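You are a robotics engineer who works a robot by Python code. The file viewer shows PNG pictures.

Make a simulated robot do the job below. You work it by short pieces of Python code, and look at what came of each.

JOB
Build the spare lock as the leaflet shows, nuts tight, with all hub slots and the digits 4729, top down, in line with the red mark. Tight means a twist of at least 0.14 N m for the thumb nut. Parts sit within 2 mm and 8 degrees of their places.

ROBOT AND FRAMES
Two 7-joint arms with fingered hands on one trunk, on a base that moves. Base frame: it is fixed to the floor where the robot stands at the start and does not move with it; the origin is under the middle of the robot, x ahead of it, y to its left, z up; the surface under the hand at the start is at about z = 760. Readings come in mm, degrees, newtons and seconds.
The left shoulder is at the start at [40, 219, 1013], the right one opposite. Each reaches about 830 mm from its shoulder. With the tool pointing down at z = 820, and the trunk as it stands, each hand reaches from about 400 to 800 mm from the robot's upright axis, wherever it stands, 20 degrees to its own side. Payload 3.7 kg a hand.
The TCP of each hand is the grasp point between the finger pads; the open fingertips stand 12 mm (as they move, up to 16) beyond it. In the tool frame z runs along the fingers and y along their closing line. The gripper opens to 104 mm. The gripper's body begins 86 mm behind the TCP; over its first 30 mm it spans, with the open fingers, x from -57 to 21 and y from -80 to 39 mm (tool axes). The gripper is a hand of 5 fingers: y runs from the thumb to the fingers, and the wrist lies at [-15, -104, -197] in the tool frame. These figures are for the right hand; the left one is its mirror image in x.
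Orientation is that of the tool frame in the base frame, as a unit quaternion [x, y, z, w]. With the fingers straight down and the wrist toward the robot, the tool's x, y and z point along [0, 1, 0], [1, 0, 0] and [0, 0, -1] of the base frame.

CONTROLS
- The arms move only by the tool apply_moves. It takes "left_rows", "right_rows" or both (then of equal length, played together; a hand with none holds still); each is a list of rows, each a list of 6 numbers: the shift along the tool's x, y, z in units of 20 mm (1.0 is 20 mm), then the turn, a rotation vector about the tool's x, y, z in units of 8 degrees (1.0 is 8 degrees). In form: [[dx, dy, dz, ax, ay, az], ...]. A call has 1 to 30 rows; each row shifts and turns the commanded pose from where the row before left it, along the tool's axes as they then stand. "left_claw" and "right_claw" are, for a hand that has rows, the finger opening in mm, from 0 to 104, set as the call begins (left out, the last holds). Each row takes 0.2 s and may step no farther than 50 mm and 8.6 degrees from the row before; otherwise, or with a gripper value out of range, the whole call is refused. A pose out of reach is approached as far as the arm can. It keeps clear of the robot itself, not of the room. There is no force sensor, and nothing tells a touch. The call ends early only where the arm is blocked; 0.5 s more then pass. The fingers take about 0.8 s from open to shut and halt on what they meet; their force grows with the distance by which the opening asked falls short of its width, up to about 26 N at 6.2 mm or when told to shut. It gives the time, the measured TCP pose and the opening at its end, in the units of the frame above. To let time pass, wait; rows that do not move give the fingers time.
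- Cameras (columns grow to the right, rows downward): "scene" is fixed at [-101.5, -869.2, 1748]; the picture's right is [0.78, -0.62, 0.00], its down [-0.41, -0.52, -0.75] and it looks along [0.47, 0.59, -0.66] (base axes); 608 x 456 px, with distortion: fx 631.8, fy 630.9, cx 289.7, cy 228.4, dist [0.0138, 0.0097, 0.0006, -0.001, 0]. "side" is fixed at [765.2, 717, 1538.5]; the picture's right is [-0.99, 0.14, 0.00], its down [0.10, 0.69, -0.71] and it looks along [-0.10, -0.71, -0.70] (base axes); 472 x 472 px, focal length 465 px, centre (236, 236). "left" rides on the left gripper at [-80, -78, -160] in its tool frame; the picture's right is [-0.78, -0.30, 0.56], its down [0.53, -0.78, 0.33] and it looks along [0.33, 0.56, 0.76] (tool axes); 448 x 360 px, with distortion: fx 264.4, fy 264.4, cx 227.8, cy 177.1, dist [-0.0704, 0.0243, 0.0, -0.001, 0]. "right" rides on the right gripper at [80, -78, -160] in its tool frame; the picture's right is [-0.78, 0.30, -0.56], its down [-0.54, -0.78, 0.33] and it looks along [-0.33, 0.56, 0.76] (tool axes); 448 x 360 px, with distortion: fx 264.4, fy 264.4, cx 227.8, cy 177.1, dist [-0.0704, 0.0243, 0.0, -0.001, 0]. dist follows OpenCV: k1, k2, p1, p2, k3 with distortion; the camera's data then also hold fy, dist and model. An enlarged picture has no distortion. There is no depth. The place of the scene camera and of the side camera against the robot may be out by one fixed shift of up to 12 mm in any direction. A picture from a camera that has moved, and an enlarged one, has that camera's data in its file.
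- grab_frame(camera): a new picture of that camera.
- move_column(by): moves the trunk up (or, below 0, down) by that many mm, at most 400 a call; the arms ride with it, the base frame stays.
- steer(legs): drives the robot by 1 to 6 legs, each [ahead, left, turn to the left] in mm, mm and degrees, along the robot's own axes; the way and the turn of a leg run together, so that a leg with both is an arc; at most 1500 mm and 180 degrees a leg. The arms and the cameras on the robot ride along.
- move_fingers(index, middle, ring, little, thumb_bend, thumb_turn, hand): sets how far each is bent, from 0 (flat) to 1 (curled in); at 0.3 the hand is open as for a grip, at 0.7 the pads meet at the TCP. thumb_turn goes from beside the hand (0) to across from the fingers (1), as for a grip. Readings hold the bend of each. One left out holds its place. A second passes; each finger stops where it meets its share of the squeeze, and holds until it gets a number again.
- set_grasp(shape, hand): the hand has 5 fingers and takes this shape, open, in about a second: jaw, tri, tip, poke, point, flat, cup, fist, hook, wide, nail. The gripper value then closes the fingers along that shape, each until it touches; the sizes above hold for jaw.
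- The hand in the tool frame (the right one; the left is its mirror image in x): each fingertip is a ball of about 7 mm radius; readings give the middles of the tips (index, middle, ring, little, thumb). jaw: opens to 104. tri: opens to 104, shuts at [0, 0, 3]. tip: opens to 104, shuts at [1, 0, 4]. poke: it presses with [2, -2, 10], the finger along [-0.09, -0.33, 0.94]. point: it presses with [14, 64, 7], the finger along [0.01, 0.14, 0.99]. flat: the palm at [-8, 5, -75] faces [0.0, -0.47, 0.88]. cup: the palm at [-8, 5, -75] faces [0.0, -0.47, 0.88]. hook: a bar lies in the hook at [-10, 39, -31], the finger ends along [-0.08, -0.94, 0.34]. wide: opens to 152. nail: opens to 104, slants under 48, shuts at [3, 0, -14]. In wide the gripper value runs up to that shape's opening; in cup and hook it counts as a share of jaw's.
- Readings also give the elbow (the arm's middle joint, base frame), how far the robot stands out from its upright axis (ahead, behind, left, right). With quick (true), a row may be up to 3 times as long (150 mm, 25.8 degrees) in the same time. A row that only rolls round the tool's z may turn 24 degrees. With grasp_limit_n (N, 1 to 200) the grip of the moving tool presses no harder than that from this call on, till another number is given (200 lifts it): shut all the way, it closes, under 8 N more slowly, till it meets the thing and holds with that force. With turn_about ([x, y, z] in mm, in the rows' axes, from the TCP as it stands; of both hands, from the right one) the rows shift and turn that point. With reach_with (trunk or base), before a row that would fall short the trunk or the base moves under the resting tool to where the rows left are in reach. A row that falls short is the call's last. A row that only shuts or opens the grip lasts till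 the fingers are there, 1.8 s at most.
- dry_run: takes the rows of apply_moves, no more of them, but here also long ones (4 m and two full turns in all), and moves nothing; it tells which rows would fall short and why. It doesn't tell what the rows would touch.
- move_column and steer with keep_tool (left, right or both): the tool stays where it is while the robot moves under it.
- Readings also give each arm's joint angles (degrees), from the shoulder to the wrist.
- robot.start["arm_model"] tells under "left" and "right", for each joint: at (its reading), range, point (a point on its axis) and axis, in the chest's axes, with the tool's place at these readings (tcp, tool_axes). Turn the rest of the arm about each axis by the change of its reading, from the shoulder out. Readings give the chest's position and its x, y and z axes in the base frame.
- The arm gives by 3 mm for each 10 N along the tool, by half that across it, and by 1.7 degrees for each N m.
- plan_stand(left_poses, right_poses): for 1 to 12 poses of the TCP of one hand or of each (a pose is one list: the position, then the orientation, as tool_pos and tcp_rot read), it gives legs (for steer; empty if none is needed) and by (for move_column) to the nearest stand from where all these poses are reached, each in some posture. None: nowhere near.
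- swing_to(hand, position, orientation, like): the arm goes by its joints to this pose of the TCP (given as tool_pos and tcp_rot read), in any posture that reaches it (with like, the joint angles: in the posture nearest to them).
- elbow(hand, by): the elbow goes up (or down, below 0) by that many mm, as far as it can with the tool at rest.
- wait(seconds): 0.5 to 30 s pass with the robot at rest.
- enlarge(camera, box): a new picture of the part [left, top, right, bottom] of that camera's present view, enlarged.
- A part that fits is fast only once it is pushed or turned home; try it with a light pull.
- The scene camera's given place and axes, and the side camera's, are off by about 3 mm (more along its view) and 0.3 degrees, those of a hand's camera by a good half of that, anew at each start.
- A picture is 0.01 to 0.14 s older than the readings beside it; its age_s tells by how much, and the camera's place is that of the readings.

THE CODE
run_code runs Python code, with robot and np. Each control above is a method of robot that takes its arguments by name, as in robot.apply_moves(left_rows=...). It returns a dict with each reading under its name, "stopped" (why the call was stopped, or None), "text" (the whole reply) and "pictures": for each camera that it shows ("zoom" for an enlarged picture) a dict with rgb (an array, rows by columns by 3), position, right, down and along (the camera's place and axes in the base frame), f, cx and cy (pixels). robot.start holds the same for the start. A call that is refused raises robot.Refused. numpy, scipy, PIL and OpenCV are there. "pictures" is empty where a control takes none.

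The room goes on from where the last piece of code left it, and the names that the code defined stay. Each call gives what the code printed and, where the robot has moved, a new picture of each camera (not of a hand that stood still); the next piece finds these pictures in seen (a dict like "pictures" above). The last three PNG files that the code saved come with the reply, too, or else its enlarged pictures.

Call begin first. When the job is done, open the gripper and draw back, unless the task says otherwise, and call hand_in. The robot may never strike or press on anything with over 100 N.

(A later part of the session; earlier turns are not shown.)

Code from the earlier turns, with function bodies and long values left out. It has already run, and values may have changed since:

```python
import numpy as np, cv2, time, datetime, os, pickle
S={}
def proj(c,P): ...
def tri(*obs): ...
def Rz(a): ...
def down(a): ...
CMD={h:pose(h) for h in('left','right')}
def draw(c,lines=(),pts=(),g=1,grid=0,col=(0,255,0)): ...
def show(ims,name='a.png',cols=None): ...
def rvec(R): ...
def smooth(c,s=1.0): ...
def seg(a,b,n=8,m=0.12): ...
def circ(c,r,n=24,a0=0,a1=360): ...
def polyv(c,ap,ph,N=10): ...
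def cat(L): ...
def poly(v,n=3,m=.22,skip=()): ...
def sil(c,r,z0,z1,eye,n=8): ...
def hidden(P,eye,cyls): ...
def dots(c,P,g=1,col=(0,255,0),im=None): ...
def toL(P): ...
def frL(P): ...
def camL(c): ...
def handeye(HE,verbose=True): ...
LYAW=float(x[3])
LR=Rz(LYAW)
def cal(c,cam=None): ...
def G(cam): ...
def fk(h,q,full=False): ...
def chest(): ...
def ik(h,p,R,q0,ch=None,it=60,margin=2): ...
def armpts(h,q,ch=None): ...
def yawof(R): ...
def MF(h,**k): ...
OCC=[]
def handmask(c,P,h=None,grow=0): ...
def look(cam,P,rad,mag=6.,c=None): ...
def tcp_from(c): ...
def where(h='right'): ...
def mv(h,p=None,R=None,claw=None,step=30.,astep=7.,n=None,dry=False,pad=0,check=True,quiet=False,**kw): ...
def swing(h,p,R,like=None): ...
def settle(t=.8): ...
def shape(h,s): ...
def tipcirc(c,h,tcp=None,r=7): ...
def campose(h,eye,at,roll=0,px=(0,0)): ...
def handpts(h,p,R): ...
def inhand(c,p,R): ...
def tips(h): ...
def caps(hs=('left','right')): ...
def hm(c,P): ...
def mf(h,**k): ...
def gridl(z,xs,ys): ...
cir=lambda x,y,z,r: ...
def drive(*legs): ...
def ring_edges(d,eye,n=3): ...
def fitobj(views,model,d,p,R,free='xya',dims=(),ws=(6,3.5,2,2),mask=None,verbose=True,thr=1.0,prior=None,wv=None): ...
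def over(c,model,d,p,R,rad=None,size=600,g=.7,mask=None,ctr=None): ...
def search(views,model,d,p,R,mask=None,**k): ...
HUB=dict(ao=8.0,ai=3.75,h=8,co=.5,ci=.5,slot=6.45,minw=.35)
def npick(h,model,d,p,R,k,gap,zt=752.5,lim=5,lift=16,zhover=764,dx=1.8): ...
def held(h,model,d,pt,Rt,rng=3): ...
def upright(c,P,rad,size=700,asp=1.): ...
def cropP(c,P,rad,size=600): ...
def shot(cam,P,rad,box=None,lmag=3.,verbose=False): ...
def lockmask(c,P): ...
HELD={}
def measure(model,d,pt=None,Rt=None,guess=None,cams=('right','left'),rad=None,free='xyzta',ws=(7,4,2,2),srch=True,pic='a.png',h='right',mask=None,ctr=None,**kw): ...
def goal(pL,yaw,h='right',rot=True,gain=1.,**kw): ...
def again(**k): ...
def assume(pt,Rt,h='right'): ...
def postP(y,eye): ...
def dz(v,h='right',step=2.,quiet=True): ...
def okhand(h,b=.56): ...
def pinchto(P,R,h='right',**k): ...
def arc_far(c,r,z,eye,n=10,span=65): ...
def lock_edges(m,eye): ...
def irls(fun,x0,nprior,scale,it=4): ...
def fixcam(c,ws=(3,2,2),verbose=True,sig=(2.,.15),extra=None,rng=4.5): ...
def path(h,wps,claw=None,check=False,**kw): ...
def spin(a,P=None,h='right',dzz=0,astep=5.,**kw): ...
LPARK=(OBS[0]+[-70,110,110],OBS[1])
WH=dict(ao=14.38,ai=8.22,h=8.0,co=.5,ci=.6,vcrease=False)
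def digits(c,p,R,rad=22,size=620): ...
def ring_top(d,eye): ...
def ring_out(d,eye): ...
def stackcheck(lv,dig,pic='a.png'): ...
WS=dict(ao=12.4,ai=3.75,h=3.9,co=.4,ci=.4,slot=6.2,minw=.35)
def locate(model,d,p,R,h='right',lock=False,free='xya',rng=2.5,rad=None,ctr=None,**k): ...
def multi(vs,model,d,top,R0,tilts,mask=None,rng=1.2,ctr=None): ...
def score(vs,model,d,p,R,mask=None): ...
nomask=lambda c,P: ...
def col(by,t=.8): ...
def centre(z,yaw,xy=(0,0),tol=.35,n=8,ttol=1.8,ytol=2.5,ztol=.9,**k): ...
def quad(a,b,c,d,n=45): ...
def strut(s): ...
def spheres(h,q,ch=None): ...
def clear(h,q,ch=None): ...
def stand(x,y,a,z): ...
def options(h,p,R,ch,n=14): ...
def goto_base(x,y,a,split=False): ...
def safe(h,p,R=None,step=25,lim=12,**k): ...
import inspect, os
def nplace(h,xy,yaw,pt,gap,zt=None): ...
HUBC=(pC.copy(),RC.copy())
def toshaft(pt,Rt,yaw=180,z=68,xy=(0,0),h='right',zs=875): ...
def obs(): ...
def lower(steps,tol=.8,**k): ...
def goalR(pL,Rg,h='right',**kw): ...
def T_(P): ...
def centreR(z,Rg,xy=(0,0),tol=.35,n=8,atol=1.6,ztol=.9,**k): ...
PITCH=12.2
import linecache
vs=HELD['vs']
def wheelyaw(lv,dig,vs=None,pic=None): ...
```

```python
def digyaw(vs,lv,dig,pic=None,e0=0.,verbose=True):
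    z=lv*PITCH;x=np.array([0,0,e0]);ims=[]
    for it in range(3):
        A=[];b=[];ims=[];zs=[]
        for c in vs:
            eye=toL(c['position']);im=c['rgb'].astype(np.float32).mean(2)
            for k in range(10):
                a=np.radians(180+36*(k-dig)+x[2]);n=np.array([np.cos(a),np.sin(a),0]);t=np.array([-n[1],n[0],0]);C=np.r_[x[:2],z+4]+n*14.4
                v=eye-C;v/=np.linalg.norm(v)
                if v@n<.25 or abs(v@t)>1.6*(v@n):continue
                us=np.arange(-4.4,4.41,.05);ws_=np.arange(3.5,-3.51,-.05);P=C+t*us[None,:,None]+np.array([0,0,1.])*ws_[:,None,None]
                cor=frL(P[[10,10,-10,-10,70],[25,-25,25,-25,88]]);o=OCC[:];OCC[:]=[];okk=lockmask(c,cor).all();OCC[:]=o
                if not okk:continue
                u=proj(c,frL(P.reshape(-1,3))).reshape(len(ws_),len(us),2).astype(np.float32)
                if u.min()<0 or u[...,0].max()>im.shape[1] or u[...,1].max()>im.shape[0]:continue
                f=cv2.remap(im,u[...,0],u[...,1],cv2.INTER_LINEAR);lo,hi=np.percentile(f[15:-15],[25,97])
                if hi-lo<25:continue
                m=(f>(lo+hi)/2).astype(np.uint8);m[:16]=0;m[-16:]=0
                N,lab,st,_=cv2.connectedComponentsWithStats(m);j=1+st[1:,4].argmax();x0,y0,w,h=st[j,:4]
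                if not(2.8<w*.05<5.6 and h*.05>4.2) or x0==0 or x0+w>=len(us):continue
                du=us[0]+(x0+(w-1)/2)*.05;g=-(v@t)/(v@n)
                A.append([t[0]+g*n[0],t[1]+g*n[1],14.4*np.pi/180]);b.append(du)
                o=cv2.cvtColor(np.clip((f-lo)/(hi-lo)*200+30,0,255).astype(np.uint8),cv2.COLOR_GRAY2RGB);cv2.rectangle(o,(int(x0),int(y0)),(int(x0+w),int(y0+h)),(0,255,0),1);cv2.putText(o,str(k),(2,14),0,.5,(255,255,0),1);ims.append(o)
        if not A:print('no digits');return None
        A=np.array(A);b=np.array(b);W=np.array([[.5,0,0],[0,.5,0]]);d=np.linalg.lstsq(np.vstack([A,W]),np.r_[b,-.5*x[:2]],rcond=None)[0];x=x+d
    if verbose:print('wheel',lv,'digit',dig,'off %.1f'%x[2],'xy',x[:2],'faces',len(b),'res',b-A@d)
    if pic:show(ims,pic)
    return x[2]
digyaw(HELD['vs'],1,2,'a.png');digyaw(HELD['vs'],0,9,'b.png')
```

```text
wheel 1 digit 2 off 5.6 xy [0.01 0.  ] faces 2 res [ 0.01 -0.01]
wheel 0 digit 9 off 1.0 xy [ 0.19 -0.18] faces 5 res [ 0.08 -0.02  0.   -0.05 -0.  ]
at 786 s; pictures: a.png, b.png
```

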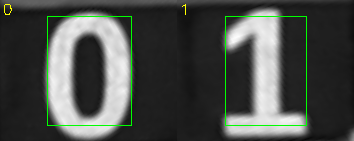

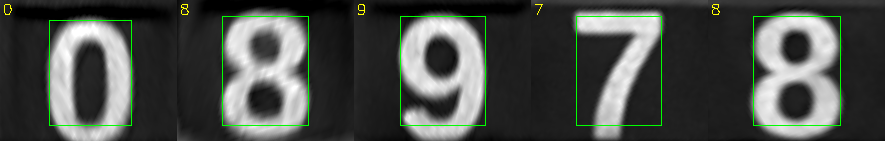

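```python
src=inspect.getsource(digyaw).replace("m[:16]=0;m[-16:]=0","m[:16]=0;m[-30:]=0").replace("h*.05>4.2","h*.05>3.8").replace("f[15:-15]","f[15:-30]");exec(src);open('h12.py','w').write(src)
digyaw(HELD['vs'],1,2)
Rg=down(LYAW+41)
pinchto(frL([.2,.1,30]),Rg,step=8,quiet=True)
pinchto(frL([.2,.1,12.2+6.5]),Rg,step=2,quiet=True);settle()
mf('right',index=.615,thumb_bend=.615,thumb_turn=.95);settle(1);tips('right')
def stk(lv,dig,pic='a.png',ws=True):
    z=lv*PITCH
    if ws: p,R=measure(ring_edges,WS,guess=(frL([0,0,z+8.35]),LR@Rz(180)),free='xyza',srch=False,ws=(12,9,6,4,2,2),pic=None,rad=21,ctr=[0,0,-3]);vs=HELD['vs']
    else:
        vs=[shot(k,frL([0,0,z+4]),21) for k in('right','left')];HELD['tp'],HELD['tR']=tcp_from(vs[0]);HELD['vs']=vs
    e=[digyaw(vs,l,[9,2,7,4][l]) for l in range(max(0,lv-1),lv+1)]
    if pic:show([upright(c,frL([0,0,z+4]),24,620) for c in vs],pic)
    return e
stk(1,2)
```

```text
wheel 1 digit 2 off 6.3 xy [0.45 0.02] faces 5 res [-0.34  0.29  0.13  0.22 -0.3 ]
w 25.9 index [6.1, 19.4, 4.1] thumb [5.3, -22.5, 4.3] bend [0.61, 0.15, 0.14, 0.13, 0.67, 0.97]
LOCK pos [ 0.26 -0.39 20.59] yaw 173.9 tilt [0. 0.] | tool [ 5.8  -1.25  3.07] | tcp-cmd [-1.54  0.29  1.67]
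wheel 0 digit 9 off 0.7 xy [ 0.26 -0.19] faces 4 res [ 0.05  0.02 -0.03 -0.03]
wheel 1 digit 2 off 10.2 xy [0.22 0.07] faces 2 res [ 0.16 -0.16]
at 792 s; pictures: scene, right, side, a.png
```

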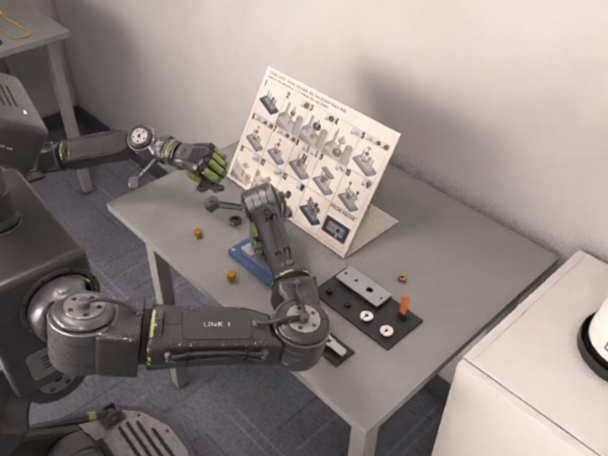

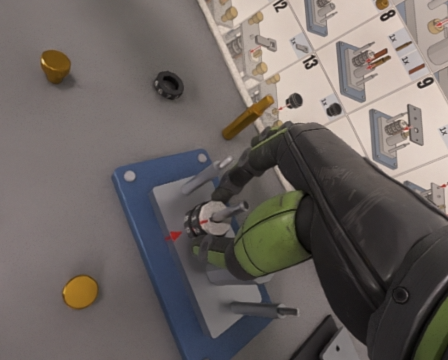

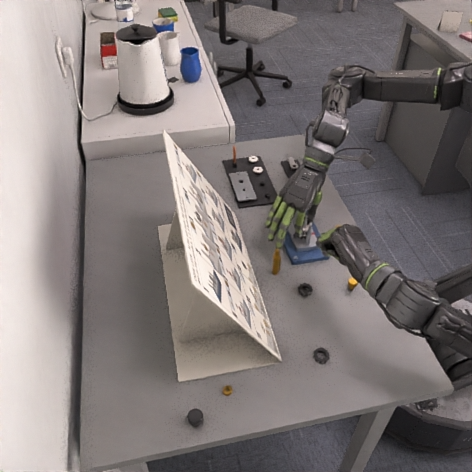

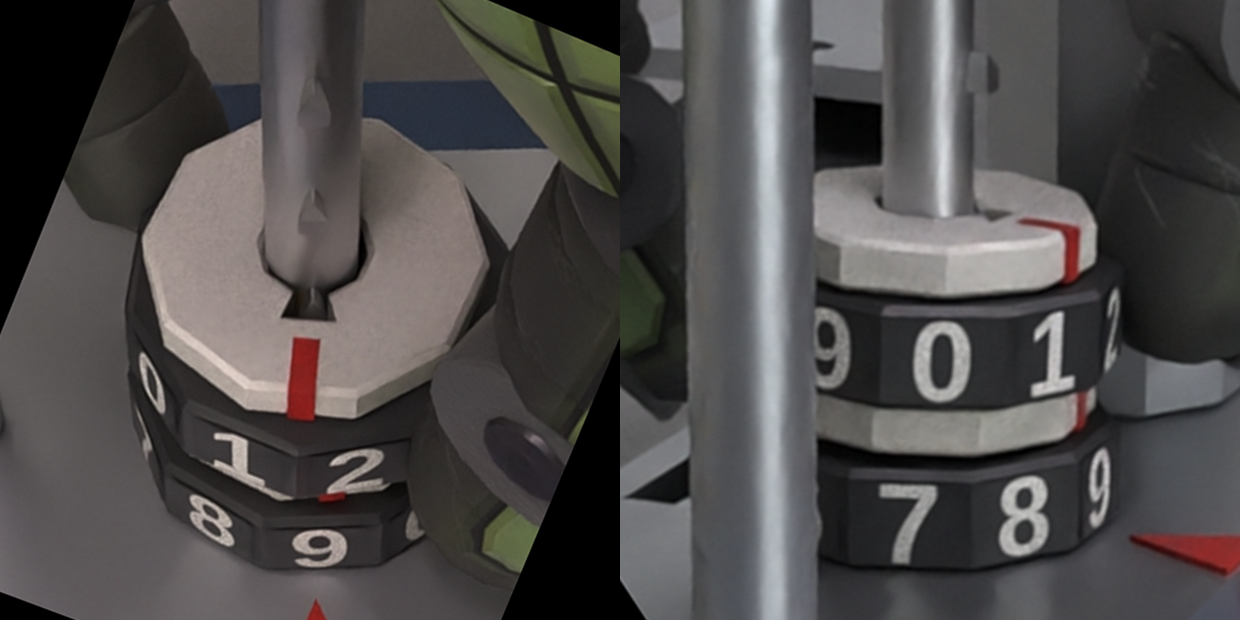

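```python
spin(-14,frL([0,0,16]),astep=2);settle();e=stk(1,2,pic='b.png')
spin(-e[-1],frL([0,0,16]),astep=2);settle();e=stk(1,2)
```

```text
LOCK pos [ 0.54 -0.37 21.6 ] yaw 170.8 tilt [0. 0.] | tool [ 5.43 -0.04  1.89] | tcp-cmd [-2.35  0.11  1.48]
wheel 0 digit 9 off 0.8 xy [ 0.29 -0.23] faces 4 res [ 0.03  0.08 -0.05 -0.05]
wheel 1 digit 2 off -8.0 xy [-0.04  0.01] faces 2 res [-0.16  0.16]
LOCK pos [ 0.37 -0.42 20.67] yaw 172.8 tilt [0. 0.] | tool [ 5.88 -0.78  1.97] | tcp-cmd [-1.71  0.06  0.62]
wheel 0 digit 9 off 0.6 xy [ 0.24 -0.19] faces 3 res [ 0.07 -0.03 -0.03]
wheel 1 digit 2 off -6.7 xy [ 0.17 -0.18] faces 3 res [ 0.05 -0.1   0.05]
at 797 s; pictures: scene, right, side, b.png, a.png
```

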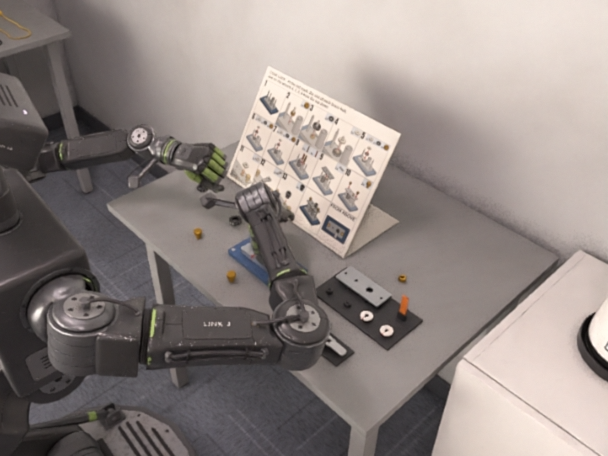

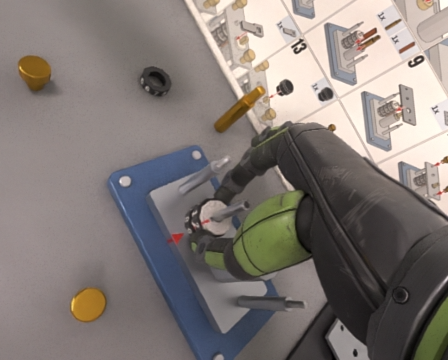

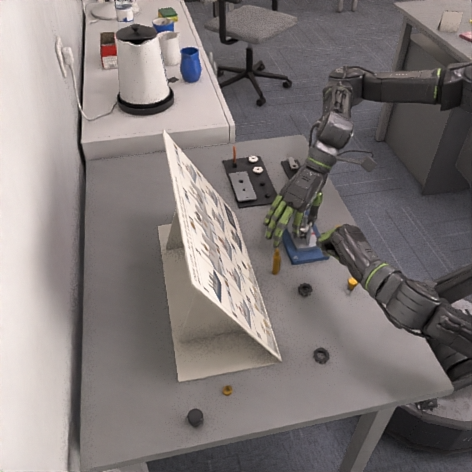

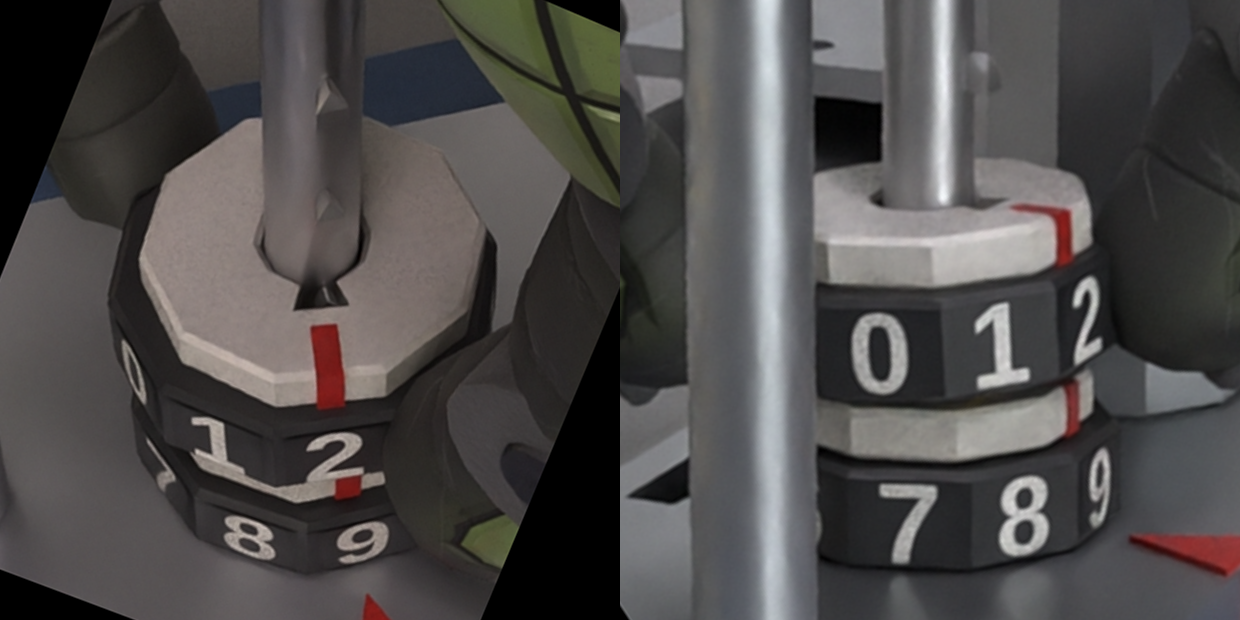

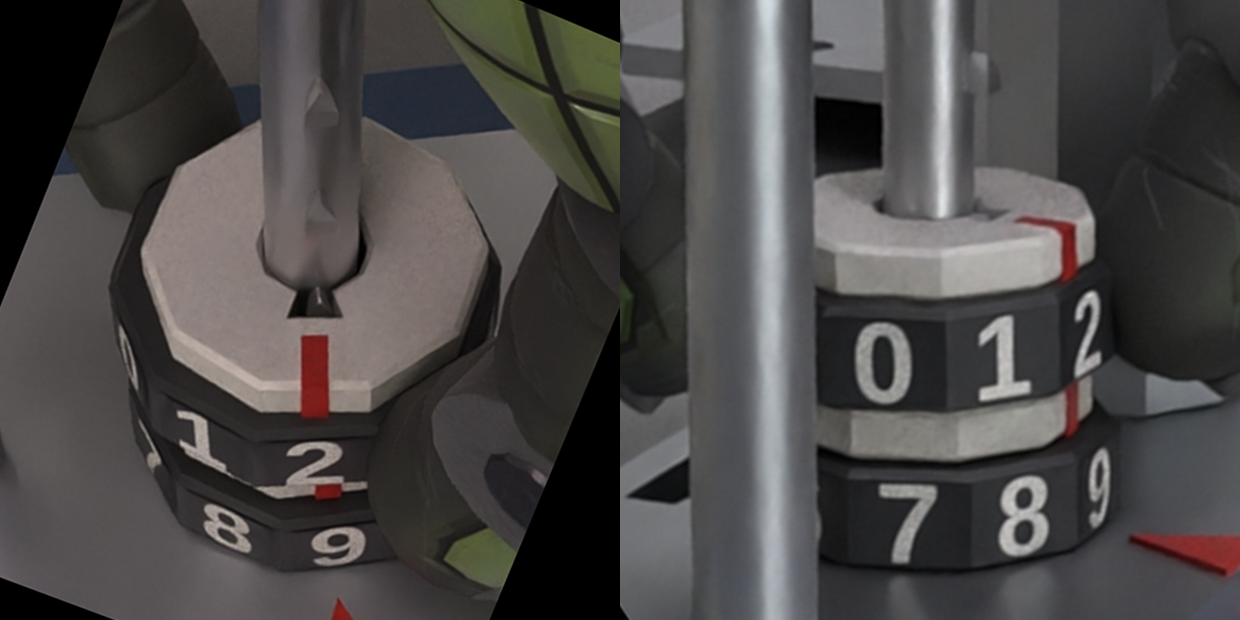

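```python
spin(6,frL([0,0,16]),astep=2);settle();e=stk(1,2);tips('right')
```

```text
LOCK pos [ 0.31 -0.33 21.08] yaw 178.0 tilt [0. 0.] | tool [ 6.11 -0.87  1.96] | tcp-cmd [-1.61 -0.02  1.02]
wheel 0 digit 9 off 0.8 xy [ 0.25 -0.17] faces 4 res [ 0.02  0.05 -0.05 -0.02]
wheel 1 digit 2 off -2.0 xy [-0.02 -0.  ] faces 2 res [-0.04  0.04]
w 24.9 index [4.4, 20.0, 3.7] thumb [8.3, -20.0, 2.7] bend [0.6, 0.15, 0.14, 0.13, 0.61, 0.96]
at 799 s; pictures: scene, right, side, a.png
```

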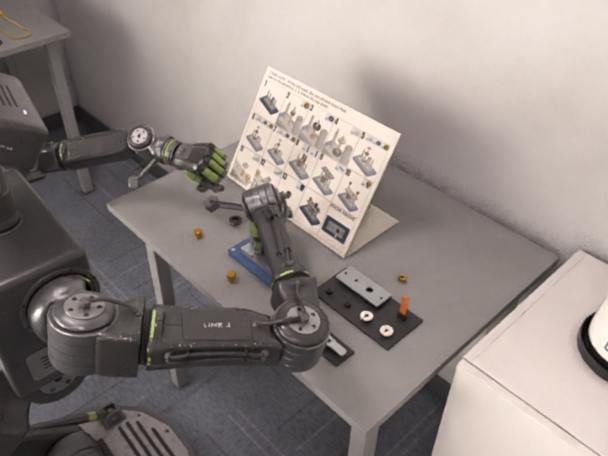

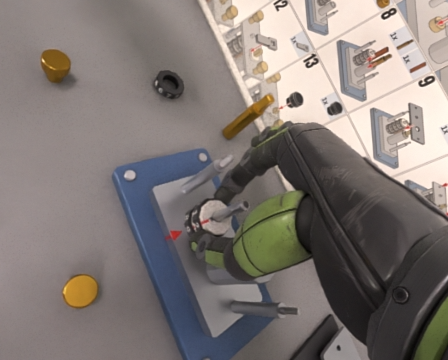

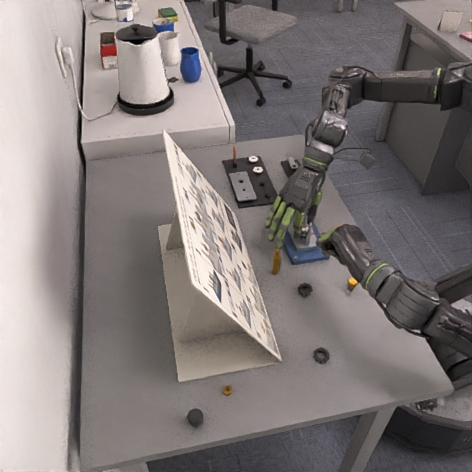

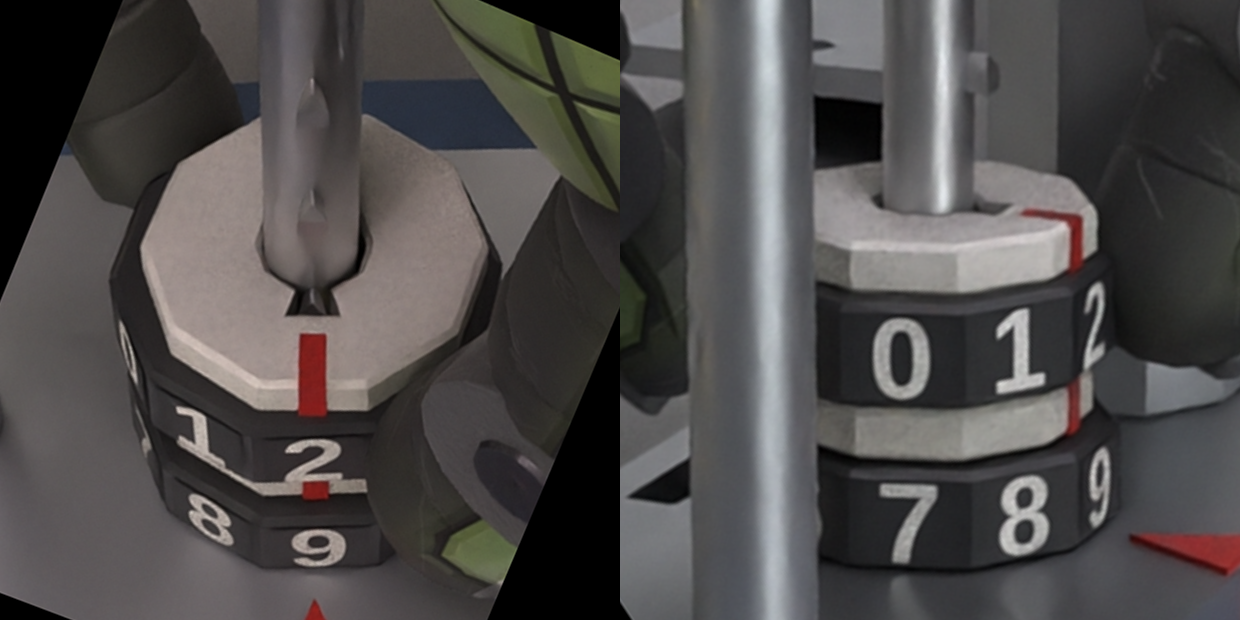

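```python
spin(2.2,frL([0,0,16]),astep=2);settle(.6)
mf('right',index=.5,thumb_bend=.56);settle(1);tips('right')
e=stk(1,2)
```

```text
w 44.9 index [6.1, 32.8, 4.1] thumb [6.5, -27.3, 3.3] bend [0.5, 0.15, 0.14, 0.13, 0.57, 0.96]
LOCK pos [-0.   -0.35 20.43] yaw 181.0 tilt [0. 0.] | tool [ 6.08 -0.95  2.58] | tcp-cmd [-1.89  0.    0.99]
wheel 0 digit 9 off 0.8 xy [ 0.23 -0.18] faces 4 res [ 0.05 -0.   -0.03 -0.03]
wheel 1 digit 2 off 4.1 xy [ 0.46 -0.11] faces 3 res [ 0.07  0.16 -0.23]
at 802 s; pictures: scene, right, side, a.png
```

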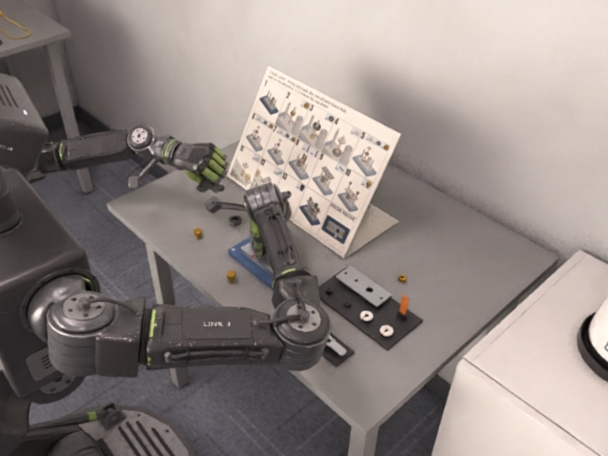

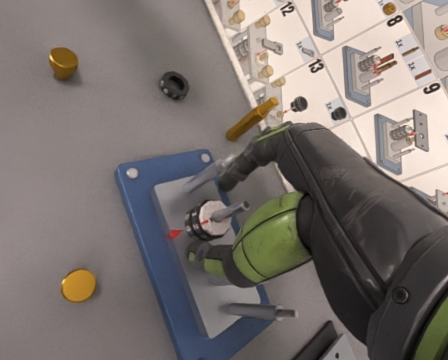

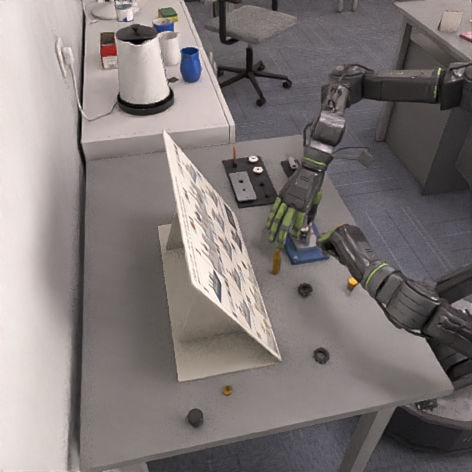

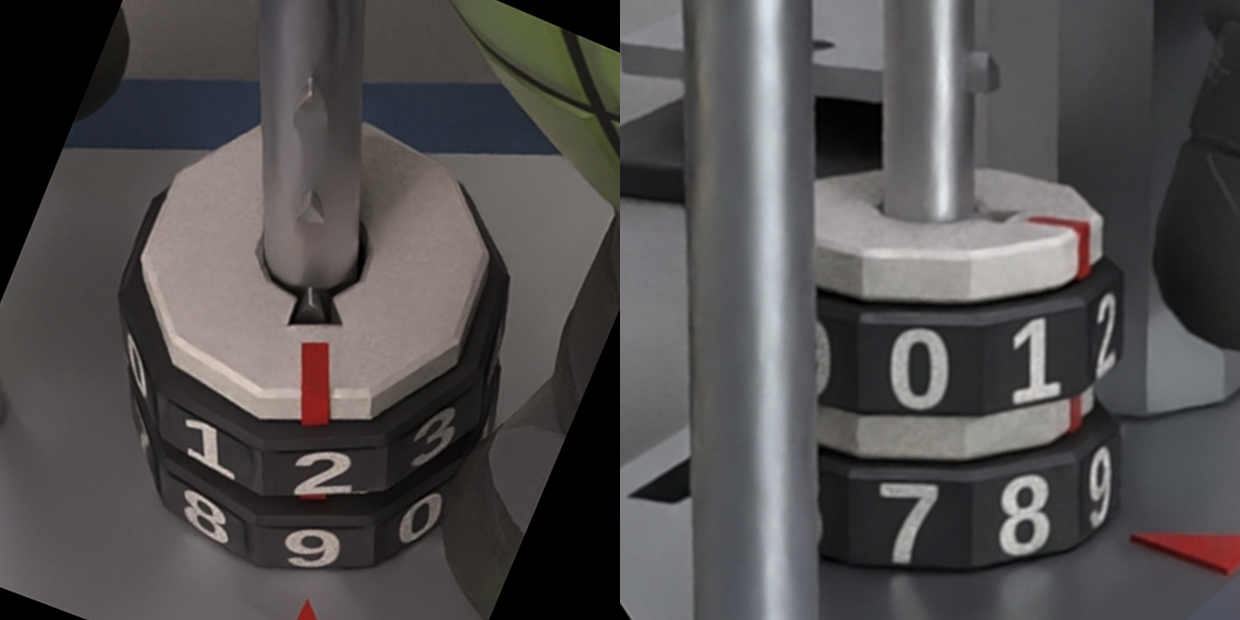

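```python
mv('right',CMD['right'][0]+[0,0,85],step=8,quiet=True)
mv('right',[600,-200,890],down(10),grasp_limit_n=200,quiet=True)
shape('right','nail');mv('right',claw=27,grasp_limit_n=200,quiet=True);tips('right')
p,R=HUBC
safe('right',[693,-272,830],down(-14),step=20);mv('right',[696,-272,785],step=15);settle()
p,R=locate(ring_edges,HUB,p,R,rng=4)
c1,(c,pC,RC,ptC,RtC)=npick('right',ring_edges,HUB,p,R,-144,27,dx=2.6)
show(over(c,ring_edges,HUB,pC,RC,16,600))
```

```text
w 26.3 index [2.2, 19.0, -14.1] thumb [1.9, -20.5, -14.7] bend [0.72, 0.93, 0.95, 0.96, 0.5, 1.0]
right [ 692.4 -273.9  828.5] clear (101, 'cam', 260, 'index') q [ 84.  34. -75.  61.  56. -69.  44.] elbow [315.8, -375.0, 993.7] chest z 1017.0
right at [ 695.2 -270.9  785.3] err [-0.8  1.1  0.3] ang [ 0.16 -0.02 -0.13] w 26.7 q [ 81  33 -78  60  54 -64  46]
p [ 696.12 -270.21  760.  ] yaw 129.8 tilt [0. 0.] {} med 0.19 n [127] in 0.95 sd [0.01 0.01 0.25]
pinch - part [ 3.24  0.32 17.74] (tool x, y, up)
p [ 695.18 -269.78  758.07] yaw 129.8 tilt [0. 0.] {} med 0.22 n [133] in 0.88 sd [0.09 0.14 0.26 0.25]
off [  0.51   0.92 -16.19]
right at [ 695.9 -272.6  752.1] err [-0.57 -0.67 -0.4 ] ang [ 0.16 -0.02  0.08] w 27.0 q [ 78  32 -78  58  53 -61  46]
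w 27.1 index [1.5, 20.9, -14.0] thumb [1.9, -20.5, -14.7] bend [0.71, 0.93, 0.95, 0.96, 0.5, 1.0]
w 12.5 index [3.2, 12.0, -14.0] thumb [4.0, -14.6, -16.3] bend [0.74, 0.98, 1.0, 1.0, 0.5, 1.0]
w 12.4 index [3.2, 12.0, -14.0] thumb [4.0, -14.6, -16.3] bend [0.74, 1.0, 1.0, 1.0, 0.5, 1.0]
p [ 694.56 -270.6   774.03] yaw 129.8 tilt [3.7  0.04] {} med 0.20 n [75] in 0.94 sd [0.13 0.19 0.3  0.22 0.31 0.37]
in tool: origin [ 2.28 -1.51 -6.65] axis tilt [-1.13 -3.53] yaw vs tool 144.0
at 822 s; pictures: scene, right, side, a.png
```

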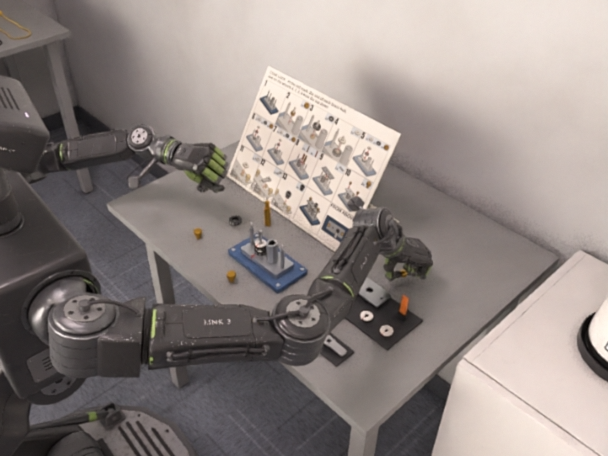

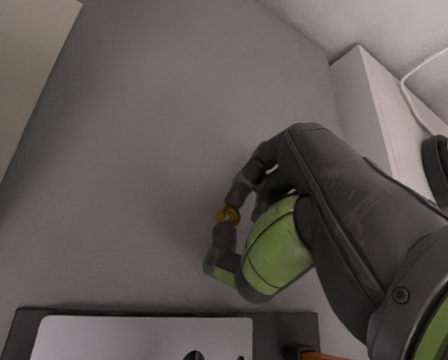

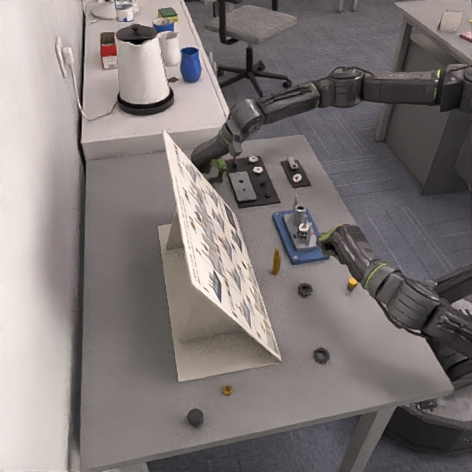

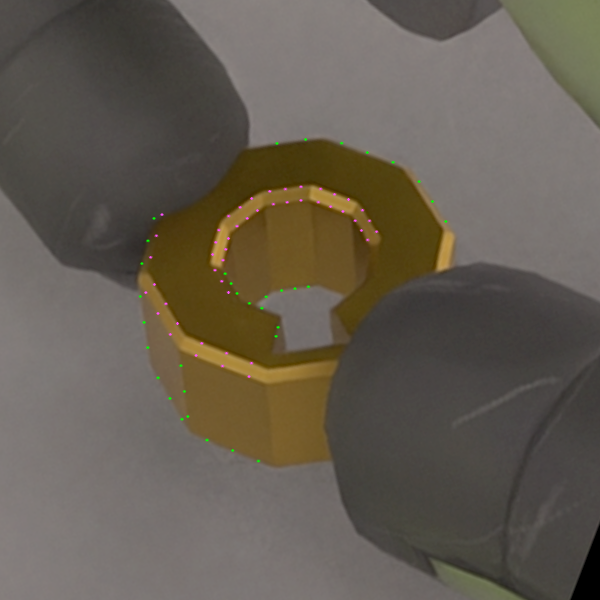

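```python
safe('right',[680,-275,875],step=15)
toshaft(ptC,RtC,zs=880);obs();settle(1)
measure(ring_edges,HUB,ptC,RtC,pic=None)
ok=centre(61.3,180);print(ok)
if ok:print(lower([5,7,7,6]))
```

```text
right [ 679.5 -276.9  872.2] clear (130, 'thumb', 273, 'index') q [ 87.  36. -74.  65.  56. -74.  44.] elbow [312.0, -385.5, 1014.3] chest z 1022.7
right at [495.8 -28.4 843.7] err [-1.95 -0.82 -1.15] ang [ 0.39  0.59 -0.21] w 11.1 q [ 79  36 -74 108  64 -67  34]
left at [509.1 108.5 881.9] err [-0.06  0.18 -0.12] ang [-0.08  0.14 -0.22] w 0.0 q [ 42  54 -43 108 122 -31 -80]
LOCK pos [-1.68 -0.77 66.58] yaw 181.6 tilt [-0.35 -2.03] | tool [ 2.28 -1.63 -5.97] | tcp-cmd [-1.61 -0.84 -0.76]
LOCK pos [ 0.51 -0.23 61.81] yaw 180.6 tilt [-0.21  0.29] | tool [ 2.14 -1.49 -5.67] | tcp-cmd [-1.26 -1.02  0.04]
LOCK pos [-0.12  0.29 60.69] yaw 180.3 tilt [-0.24  0.31] | tool [ 2.18 -1.55 -5.77] | tcp-cmd [-1.5  -0.66 -0.66]
True
col -5 chest [1.2, 2.5, 1019.1]
LOCK pos [ 0.43 -0.04 56.67] yaw 183.5 tilt [2.   0.84] | tool [ 2.01 -1.35 -5.9 ] | tcp-cmd [-1.2  -0.93  0.19]
col -7 chest [1.4, 3.0, 1011.2]
LOCK pos [ 0.18 -0.18 49.61] yaw 183.5 tilt [2.77 1.36] | tool [ 2.11 -1.6  -6.17] | tcp-cmd [-1.16 -1.02 -0.13]
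col -7 chest [2.0, 3.4, 1006.4]
LOCK pos [-0.05  0.08 42.09] yaw 180.3 tilt [-0.2  -0.08] | tool [ 2.52 -1.5  -5.76] | tcp-cmd [-1.26 -1.16 -0.25]
SHIFTED [0.41 0.1  0.41] 4.694826373388949
False
at 840 s; pictures: scene, right, left, side, a.png
```

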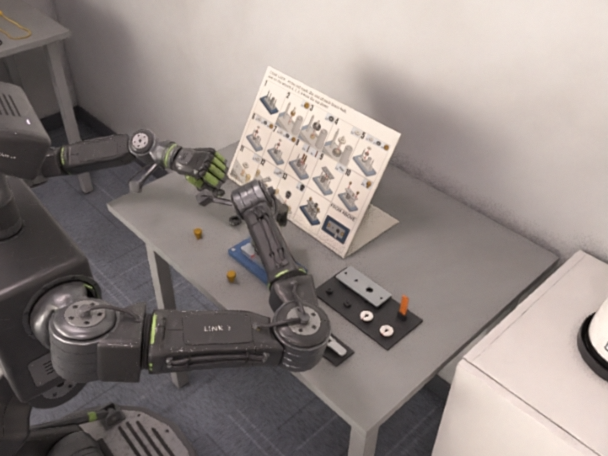

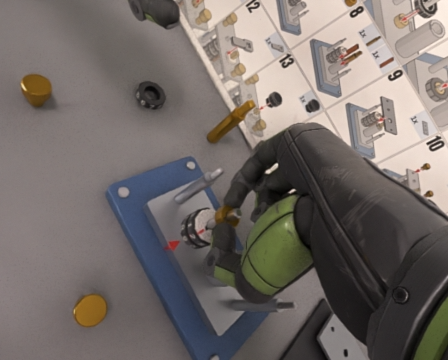

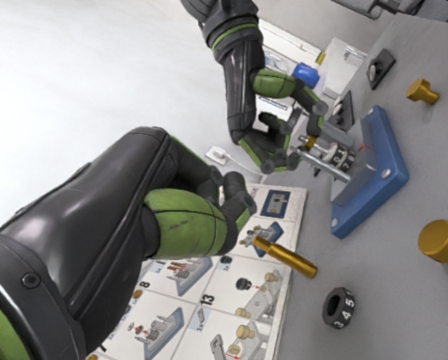

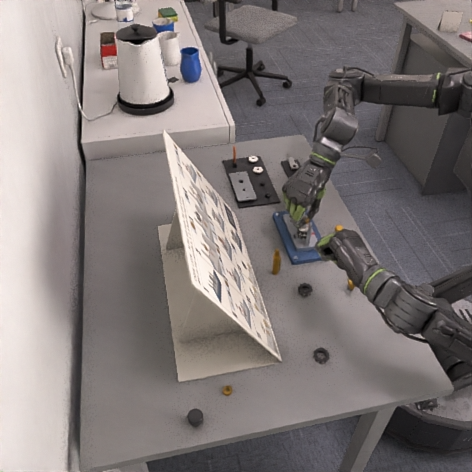

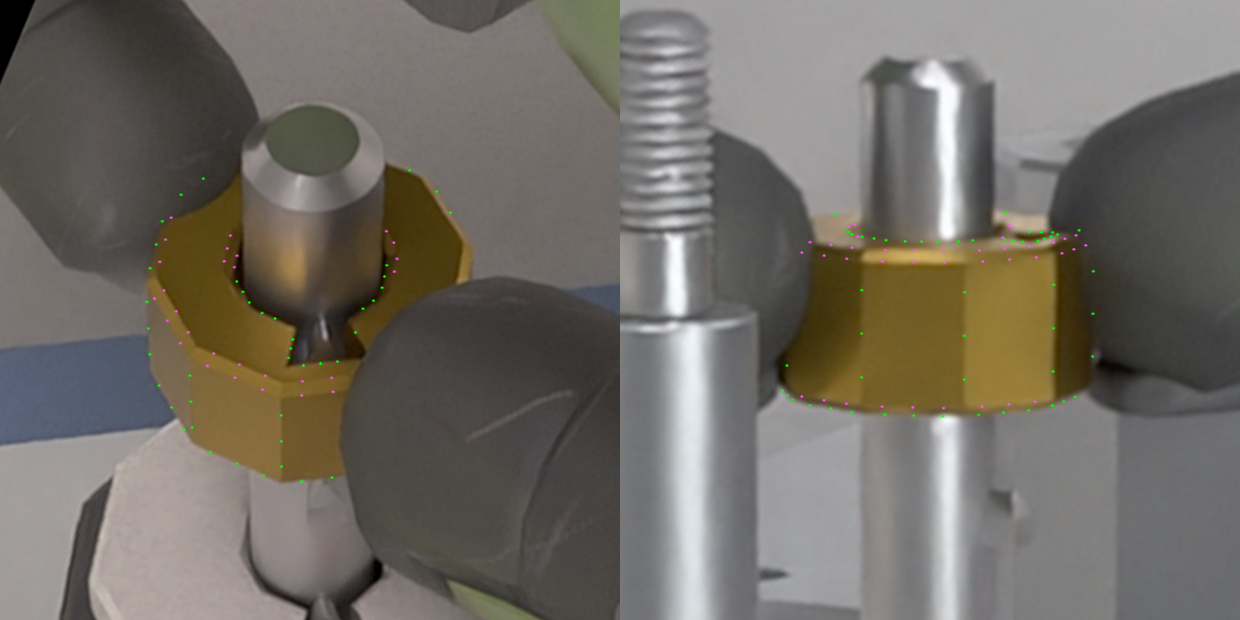

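```python
lower([7],tol=1.)
mv('right',claw=27,grasp_limit_n=200,quiet=True);settle(1.);tips('right')
col(1020-S['chest position'][2]);dz(10,step=6);settle()
p,R=measure(ring_edges,HUB,guess=(frL([0,0,24.4]),LR@Rz(180)),free='xyza',srch=False,ws=(9,6,4,2,2),rad=21,ctr=[0,0,-3])
digyaw(HELD['vs'],1,2)
```

```text
col -7 chest [1.4, 2.8, 998.3]
LOCK pos [-0.17  0.06 34.77] yaw 180.6 tilt [-0.24  0.07] | tool [ 2.09 -1.47 -5.57] | tcp-cmd [-1.66 -0.87 -0.38]
w 27.4 index [2.3, 21.2, -13.6] thumb [2.5, -22.2, -15.5] bend [0.71, 0.93, 0.95, 0.96, 0.5, 1.0]
col 21.700000000000045 chest [0.9, 2.5, 1018.2]
LOCK pos [ 0.14 -0.28 24.41] yaw 181.6 tilt [0. 0.] | tool [ 1.99 -2.69 36.6 ] | tcp-cmd [-1.53 -1.13 -0.25]
wheel 1 digit 2 off 3.8 xy [ 0.44 -0.36] faces 4 res [ 0.02  0.08  0.17 -0.27]
at 847 s; pictures: scene, right, left, side, a.png
```

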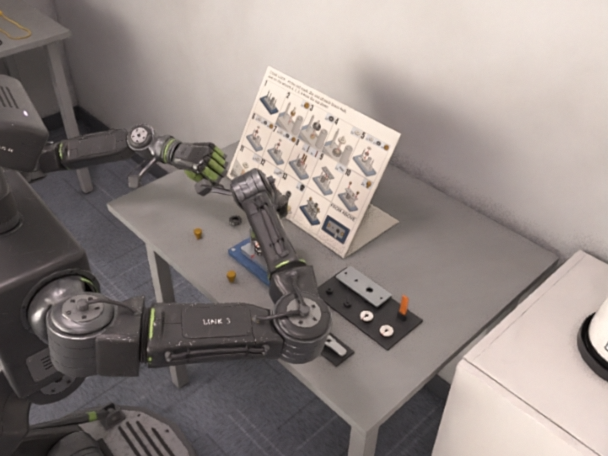

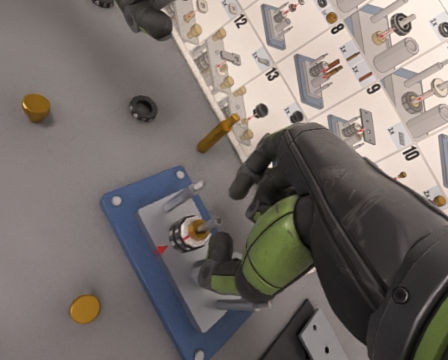

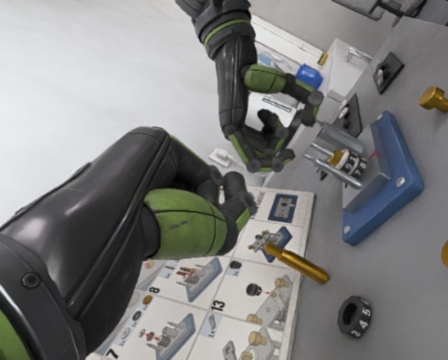

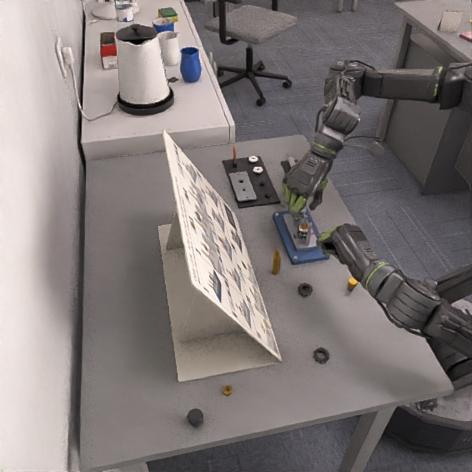

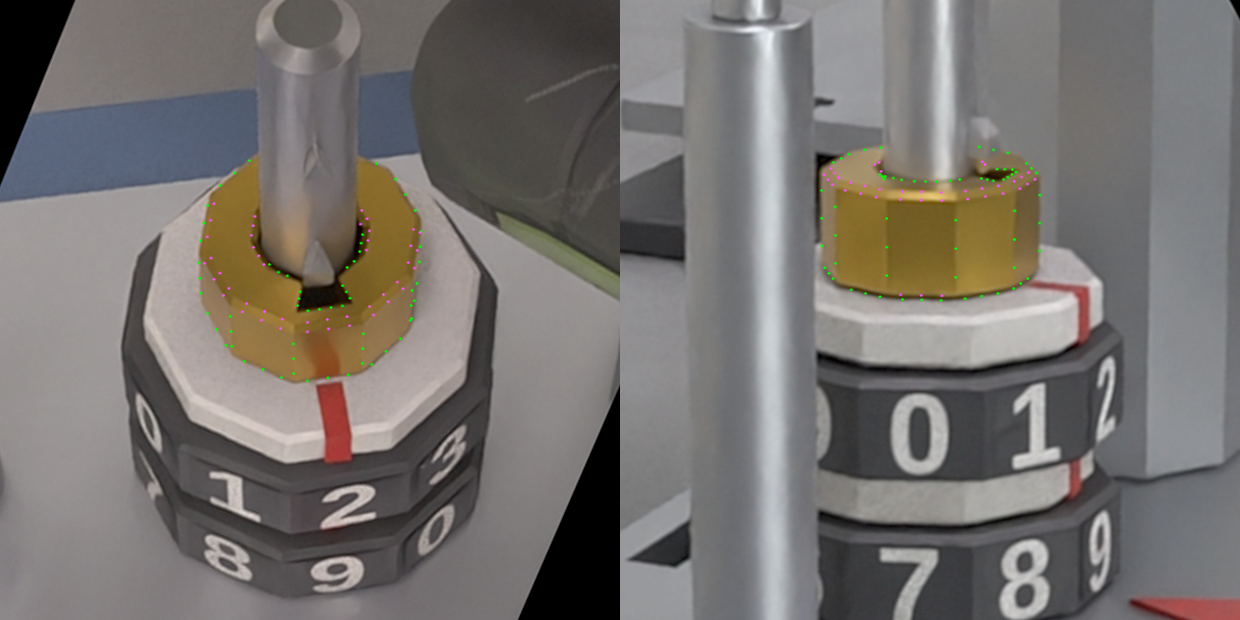

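```python
OCC[:]=[(0,0,14.2,0,20),(0,0,12.3,20,24.2),(0,0,7.9,0,32.5)]
def park():
    mv('left',CMD['left'][0]+[0,0,30],quiet=True);mv('left',LPARK[0]+[-20,60,-30],LPARK[1],quiet=True)
park()
mv('right',CMD['right'][0]*[1,1,0]+[0,0,885],step=15,quiet=True)
mv('right',[515,105,885],down(101),claw=39,grasp_limit_n=200);mv('right',[515,108,830],step=15);settle()
c=look('right',[515,110,764],30)
p,R=search([c],ring_edges,WH,np.array([515,110,760.]),Rz(-7),rng=12,step=.7,yaws=np.arange(-16,17,4.));p,R,_=fitobj([c],ring_edges,WH,p,R,'xya')
show(digits(c,p,R))
```

```text
right at [514.  104.5 883.6] err [-1.  -0.5 -1.4] ang [ 0.2   0.36 -0.22] w 40.0 q [ 86   2 -66  57 101 -82 -47]
right at [513.  106.4 828. ] err [-2.  -1.6 -2. ] ang [0.08 0.35 0.02] w 40.0 q [ 80   2 -69  58  98 -77 -50]
p [525.04 116.26 760.  ] yaw -4.0 tilt [0. 0.] {} med 0.35 n [112] in 0.88 sd [0.02 0.02 0.45]
at 855 s; pictures: scene, right, left, side, a.png
```

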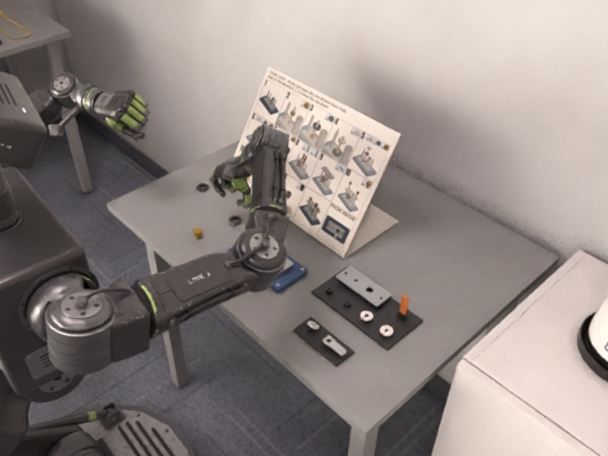

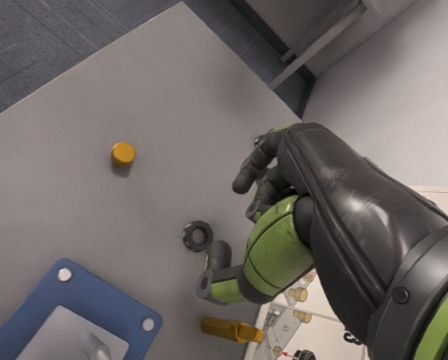

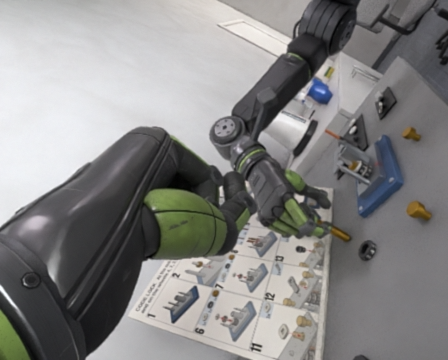

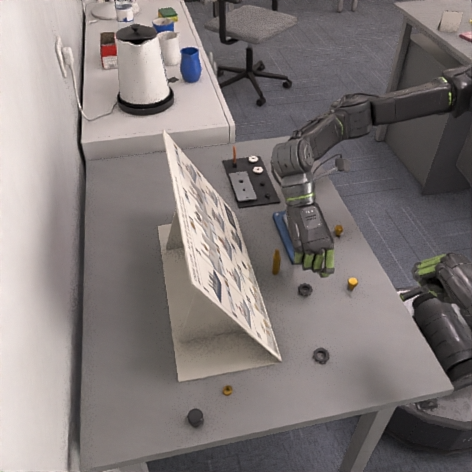

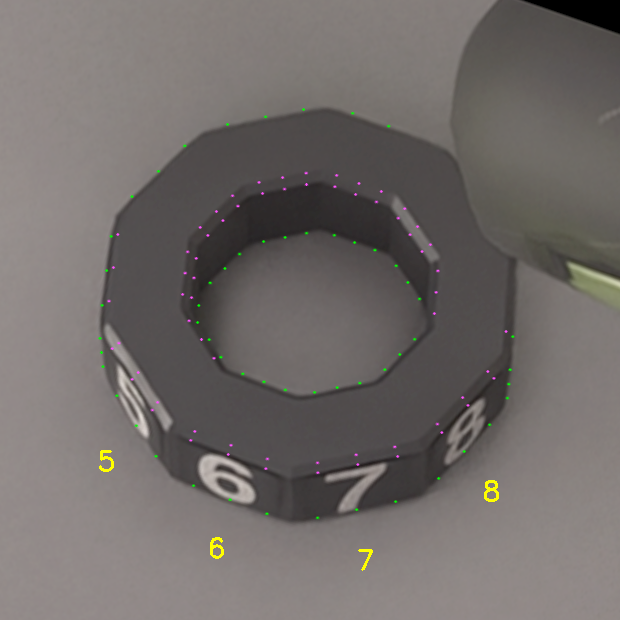

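```python
W3=(p.copy(),R.copy())
PG=np.array([571,54,797.])
va=look('right',[[571,54,760],[571,54,838]],14,4);vb=look('side',[[571,54,760],[571,54,838]],14);vc=look('left',[[571,54,760],[571,54,838]],14,5)
us=[upright(v,PG,48,760) for v in(va,vb,vc)]
show([draw(u,[cir(571,54,760,7)],grid=50)[:,150:610] for u in us])
```

```text
at 855 s; pictures: a.png
```

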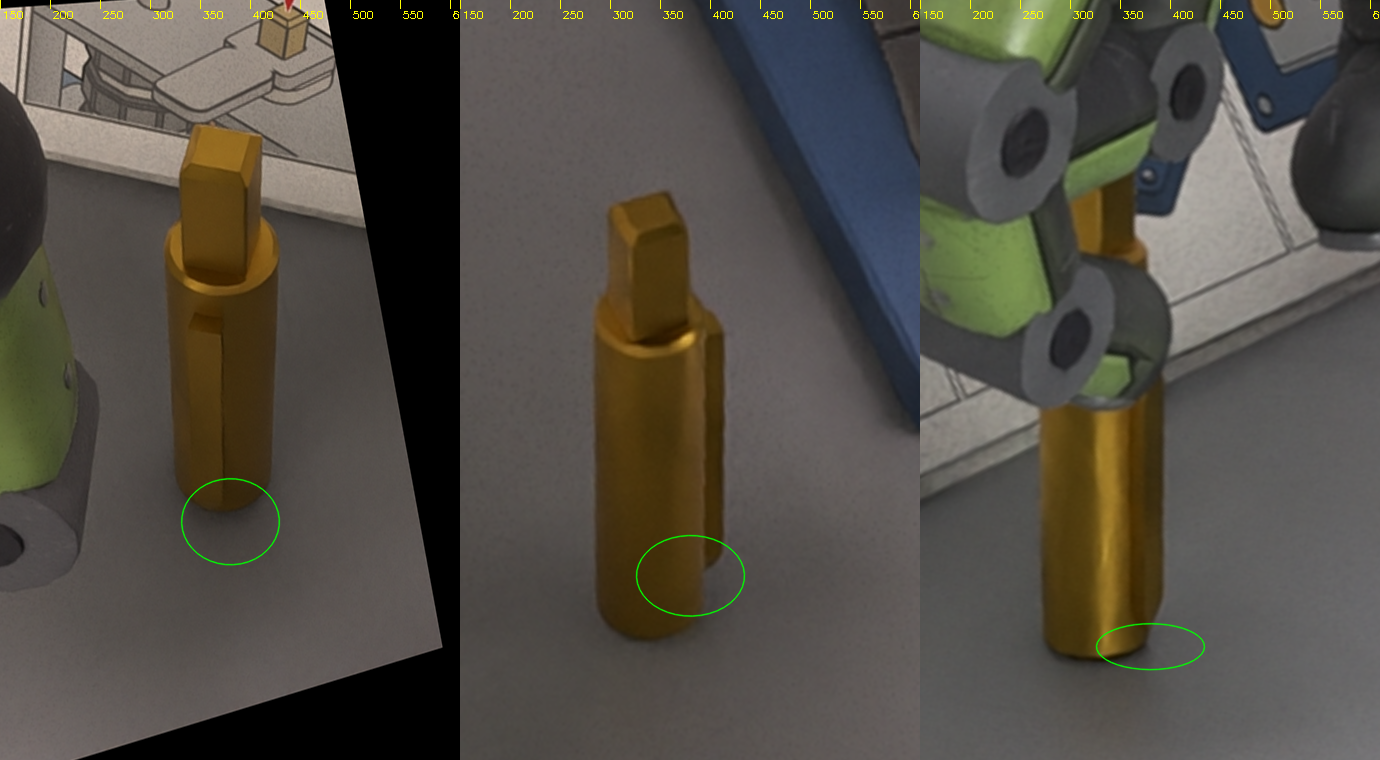

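```python
Pt,e=tri((us[0],(372,147)),(us[1],(334,212)));print(Pt,e)
Pb,e=tri((us[0],(373,468)),(us[1],(340,598)),(us[2],(324,637)));print(Pb,e)
Psh,e=tri((us[0],(372,248)),(us[1],(340,318)));print(Psh,e)
Rg=down(104);tp=np.array([525,116.3,752.5])-Rg@[2.6,-.5,0];print(Rg.T@(Pt-tp),Rg.T@(frL([0,30,63.7])-tp))
q,e=ik('right',tp,Rg,S['right_joint angles']);print(q,e)
for s in spheres('right',q):
    d=np.linalg.norm(s[0]-[Pt[0],Pt[1],np.clip(s[0][2],760,Pt[2])])-s[1]-6
    if d<18:print(s[2],Rg.T@(s[0]-tp),s[1],round(d))
```

```text
[577.98  57.53 832.86] [0.16, 0.16]
[577.65  57.58 761.03] [0.59, 0.39, 0.52]
[577.58  57.7  814.29] [0.44, 0.44]
[-34.59 -70.34 -80.36] [  61.41 -102.87  -94.63]
[ 74.34  -2.84 -70.34  45.28  97.13 -74.07 -62.69] 0.01275056078043262
palm [ -14.99  -41.6  -132.8 ] 40 17
palm [ -14.99  -20.8  -111.4 ] 40 16
at 855 s; pictures: none, as the robot has not moved
```

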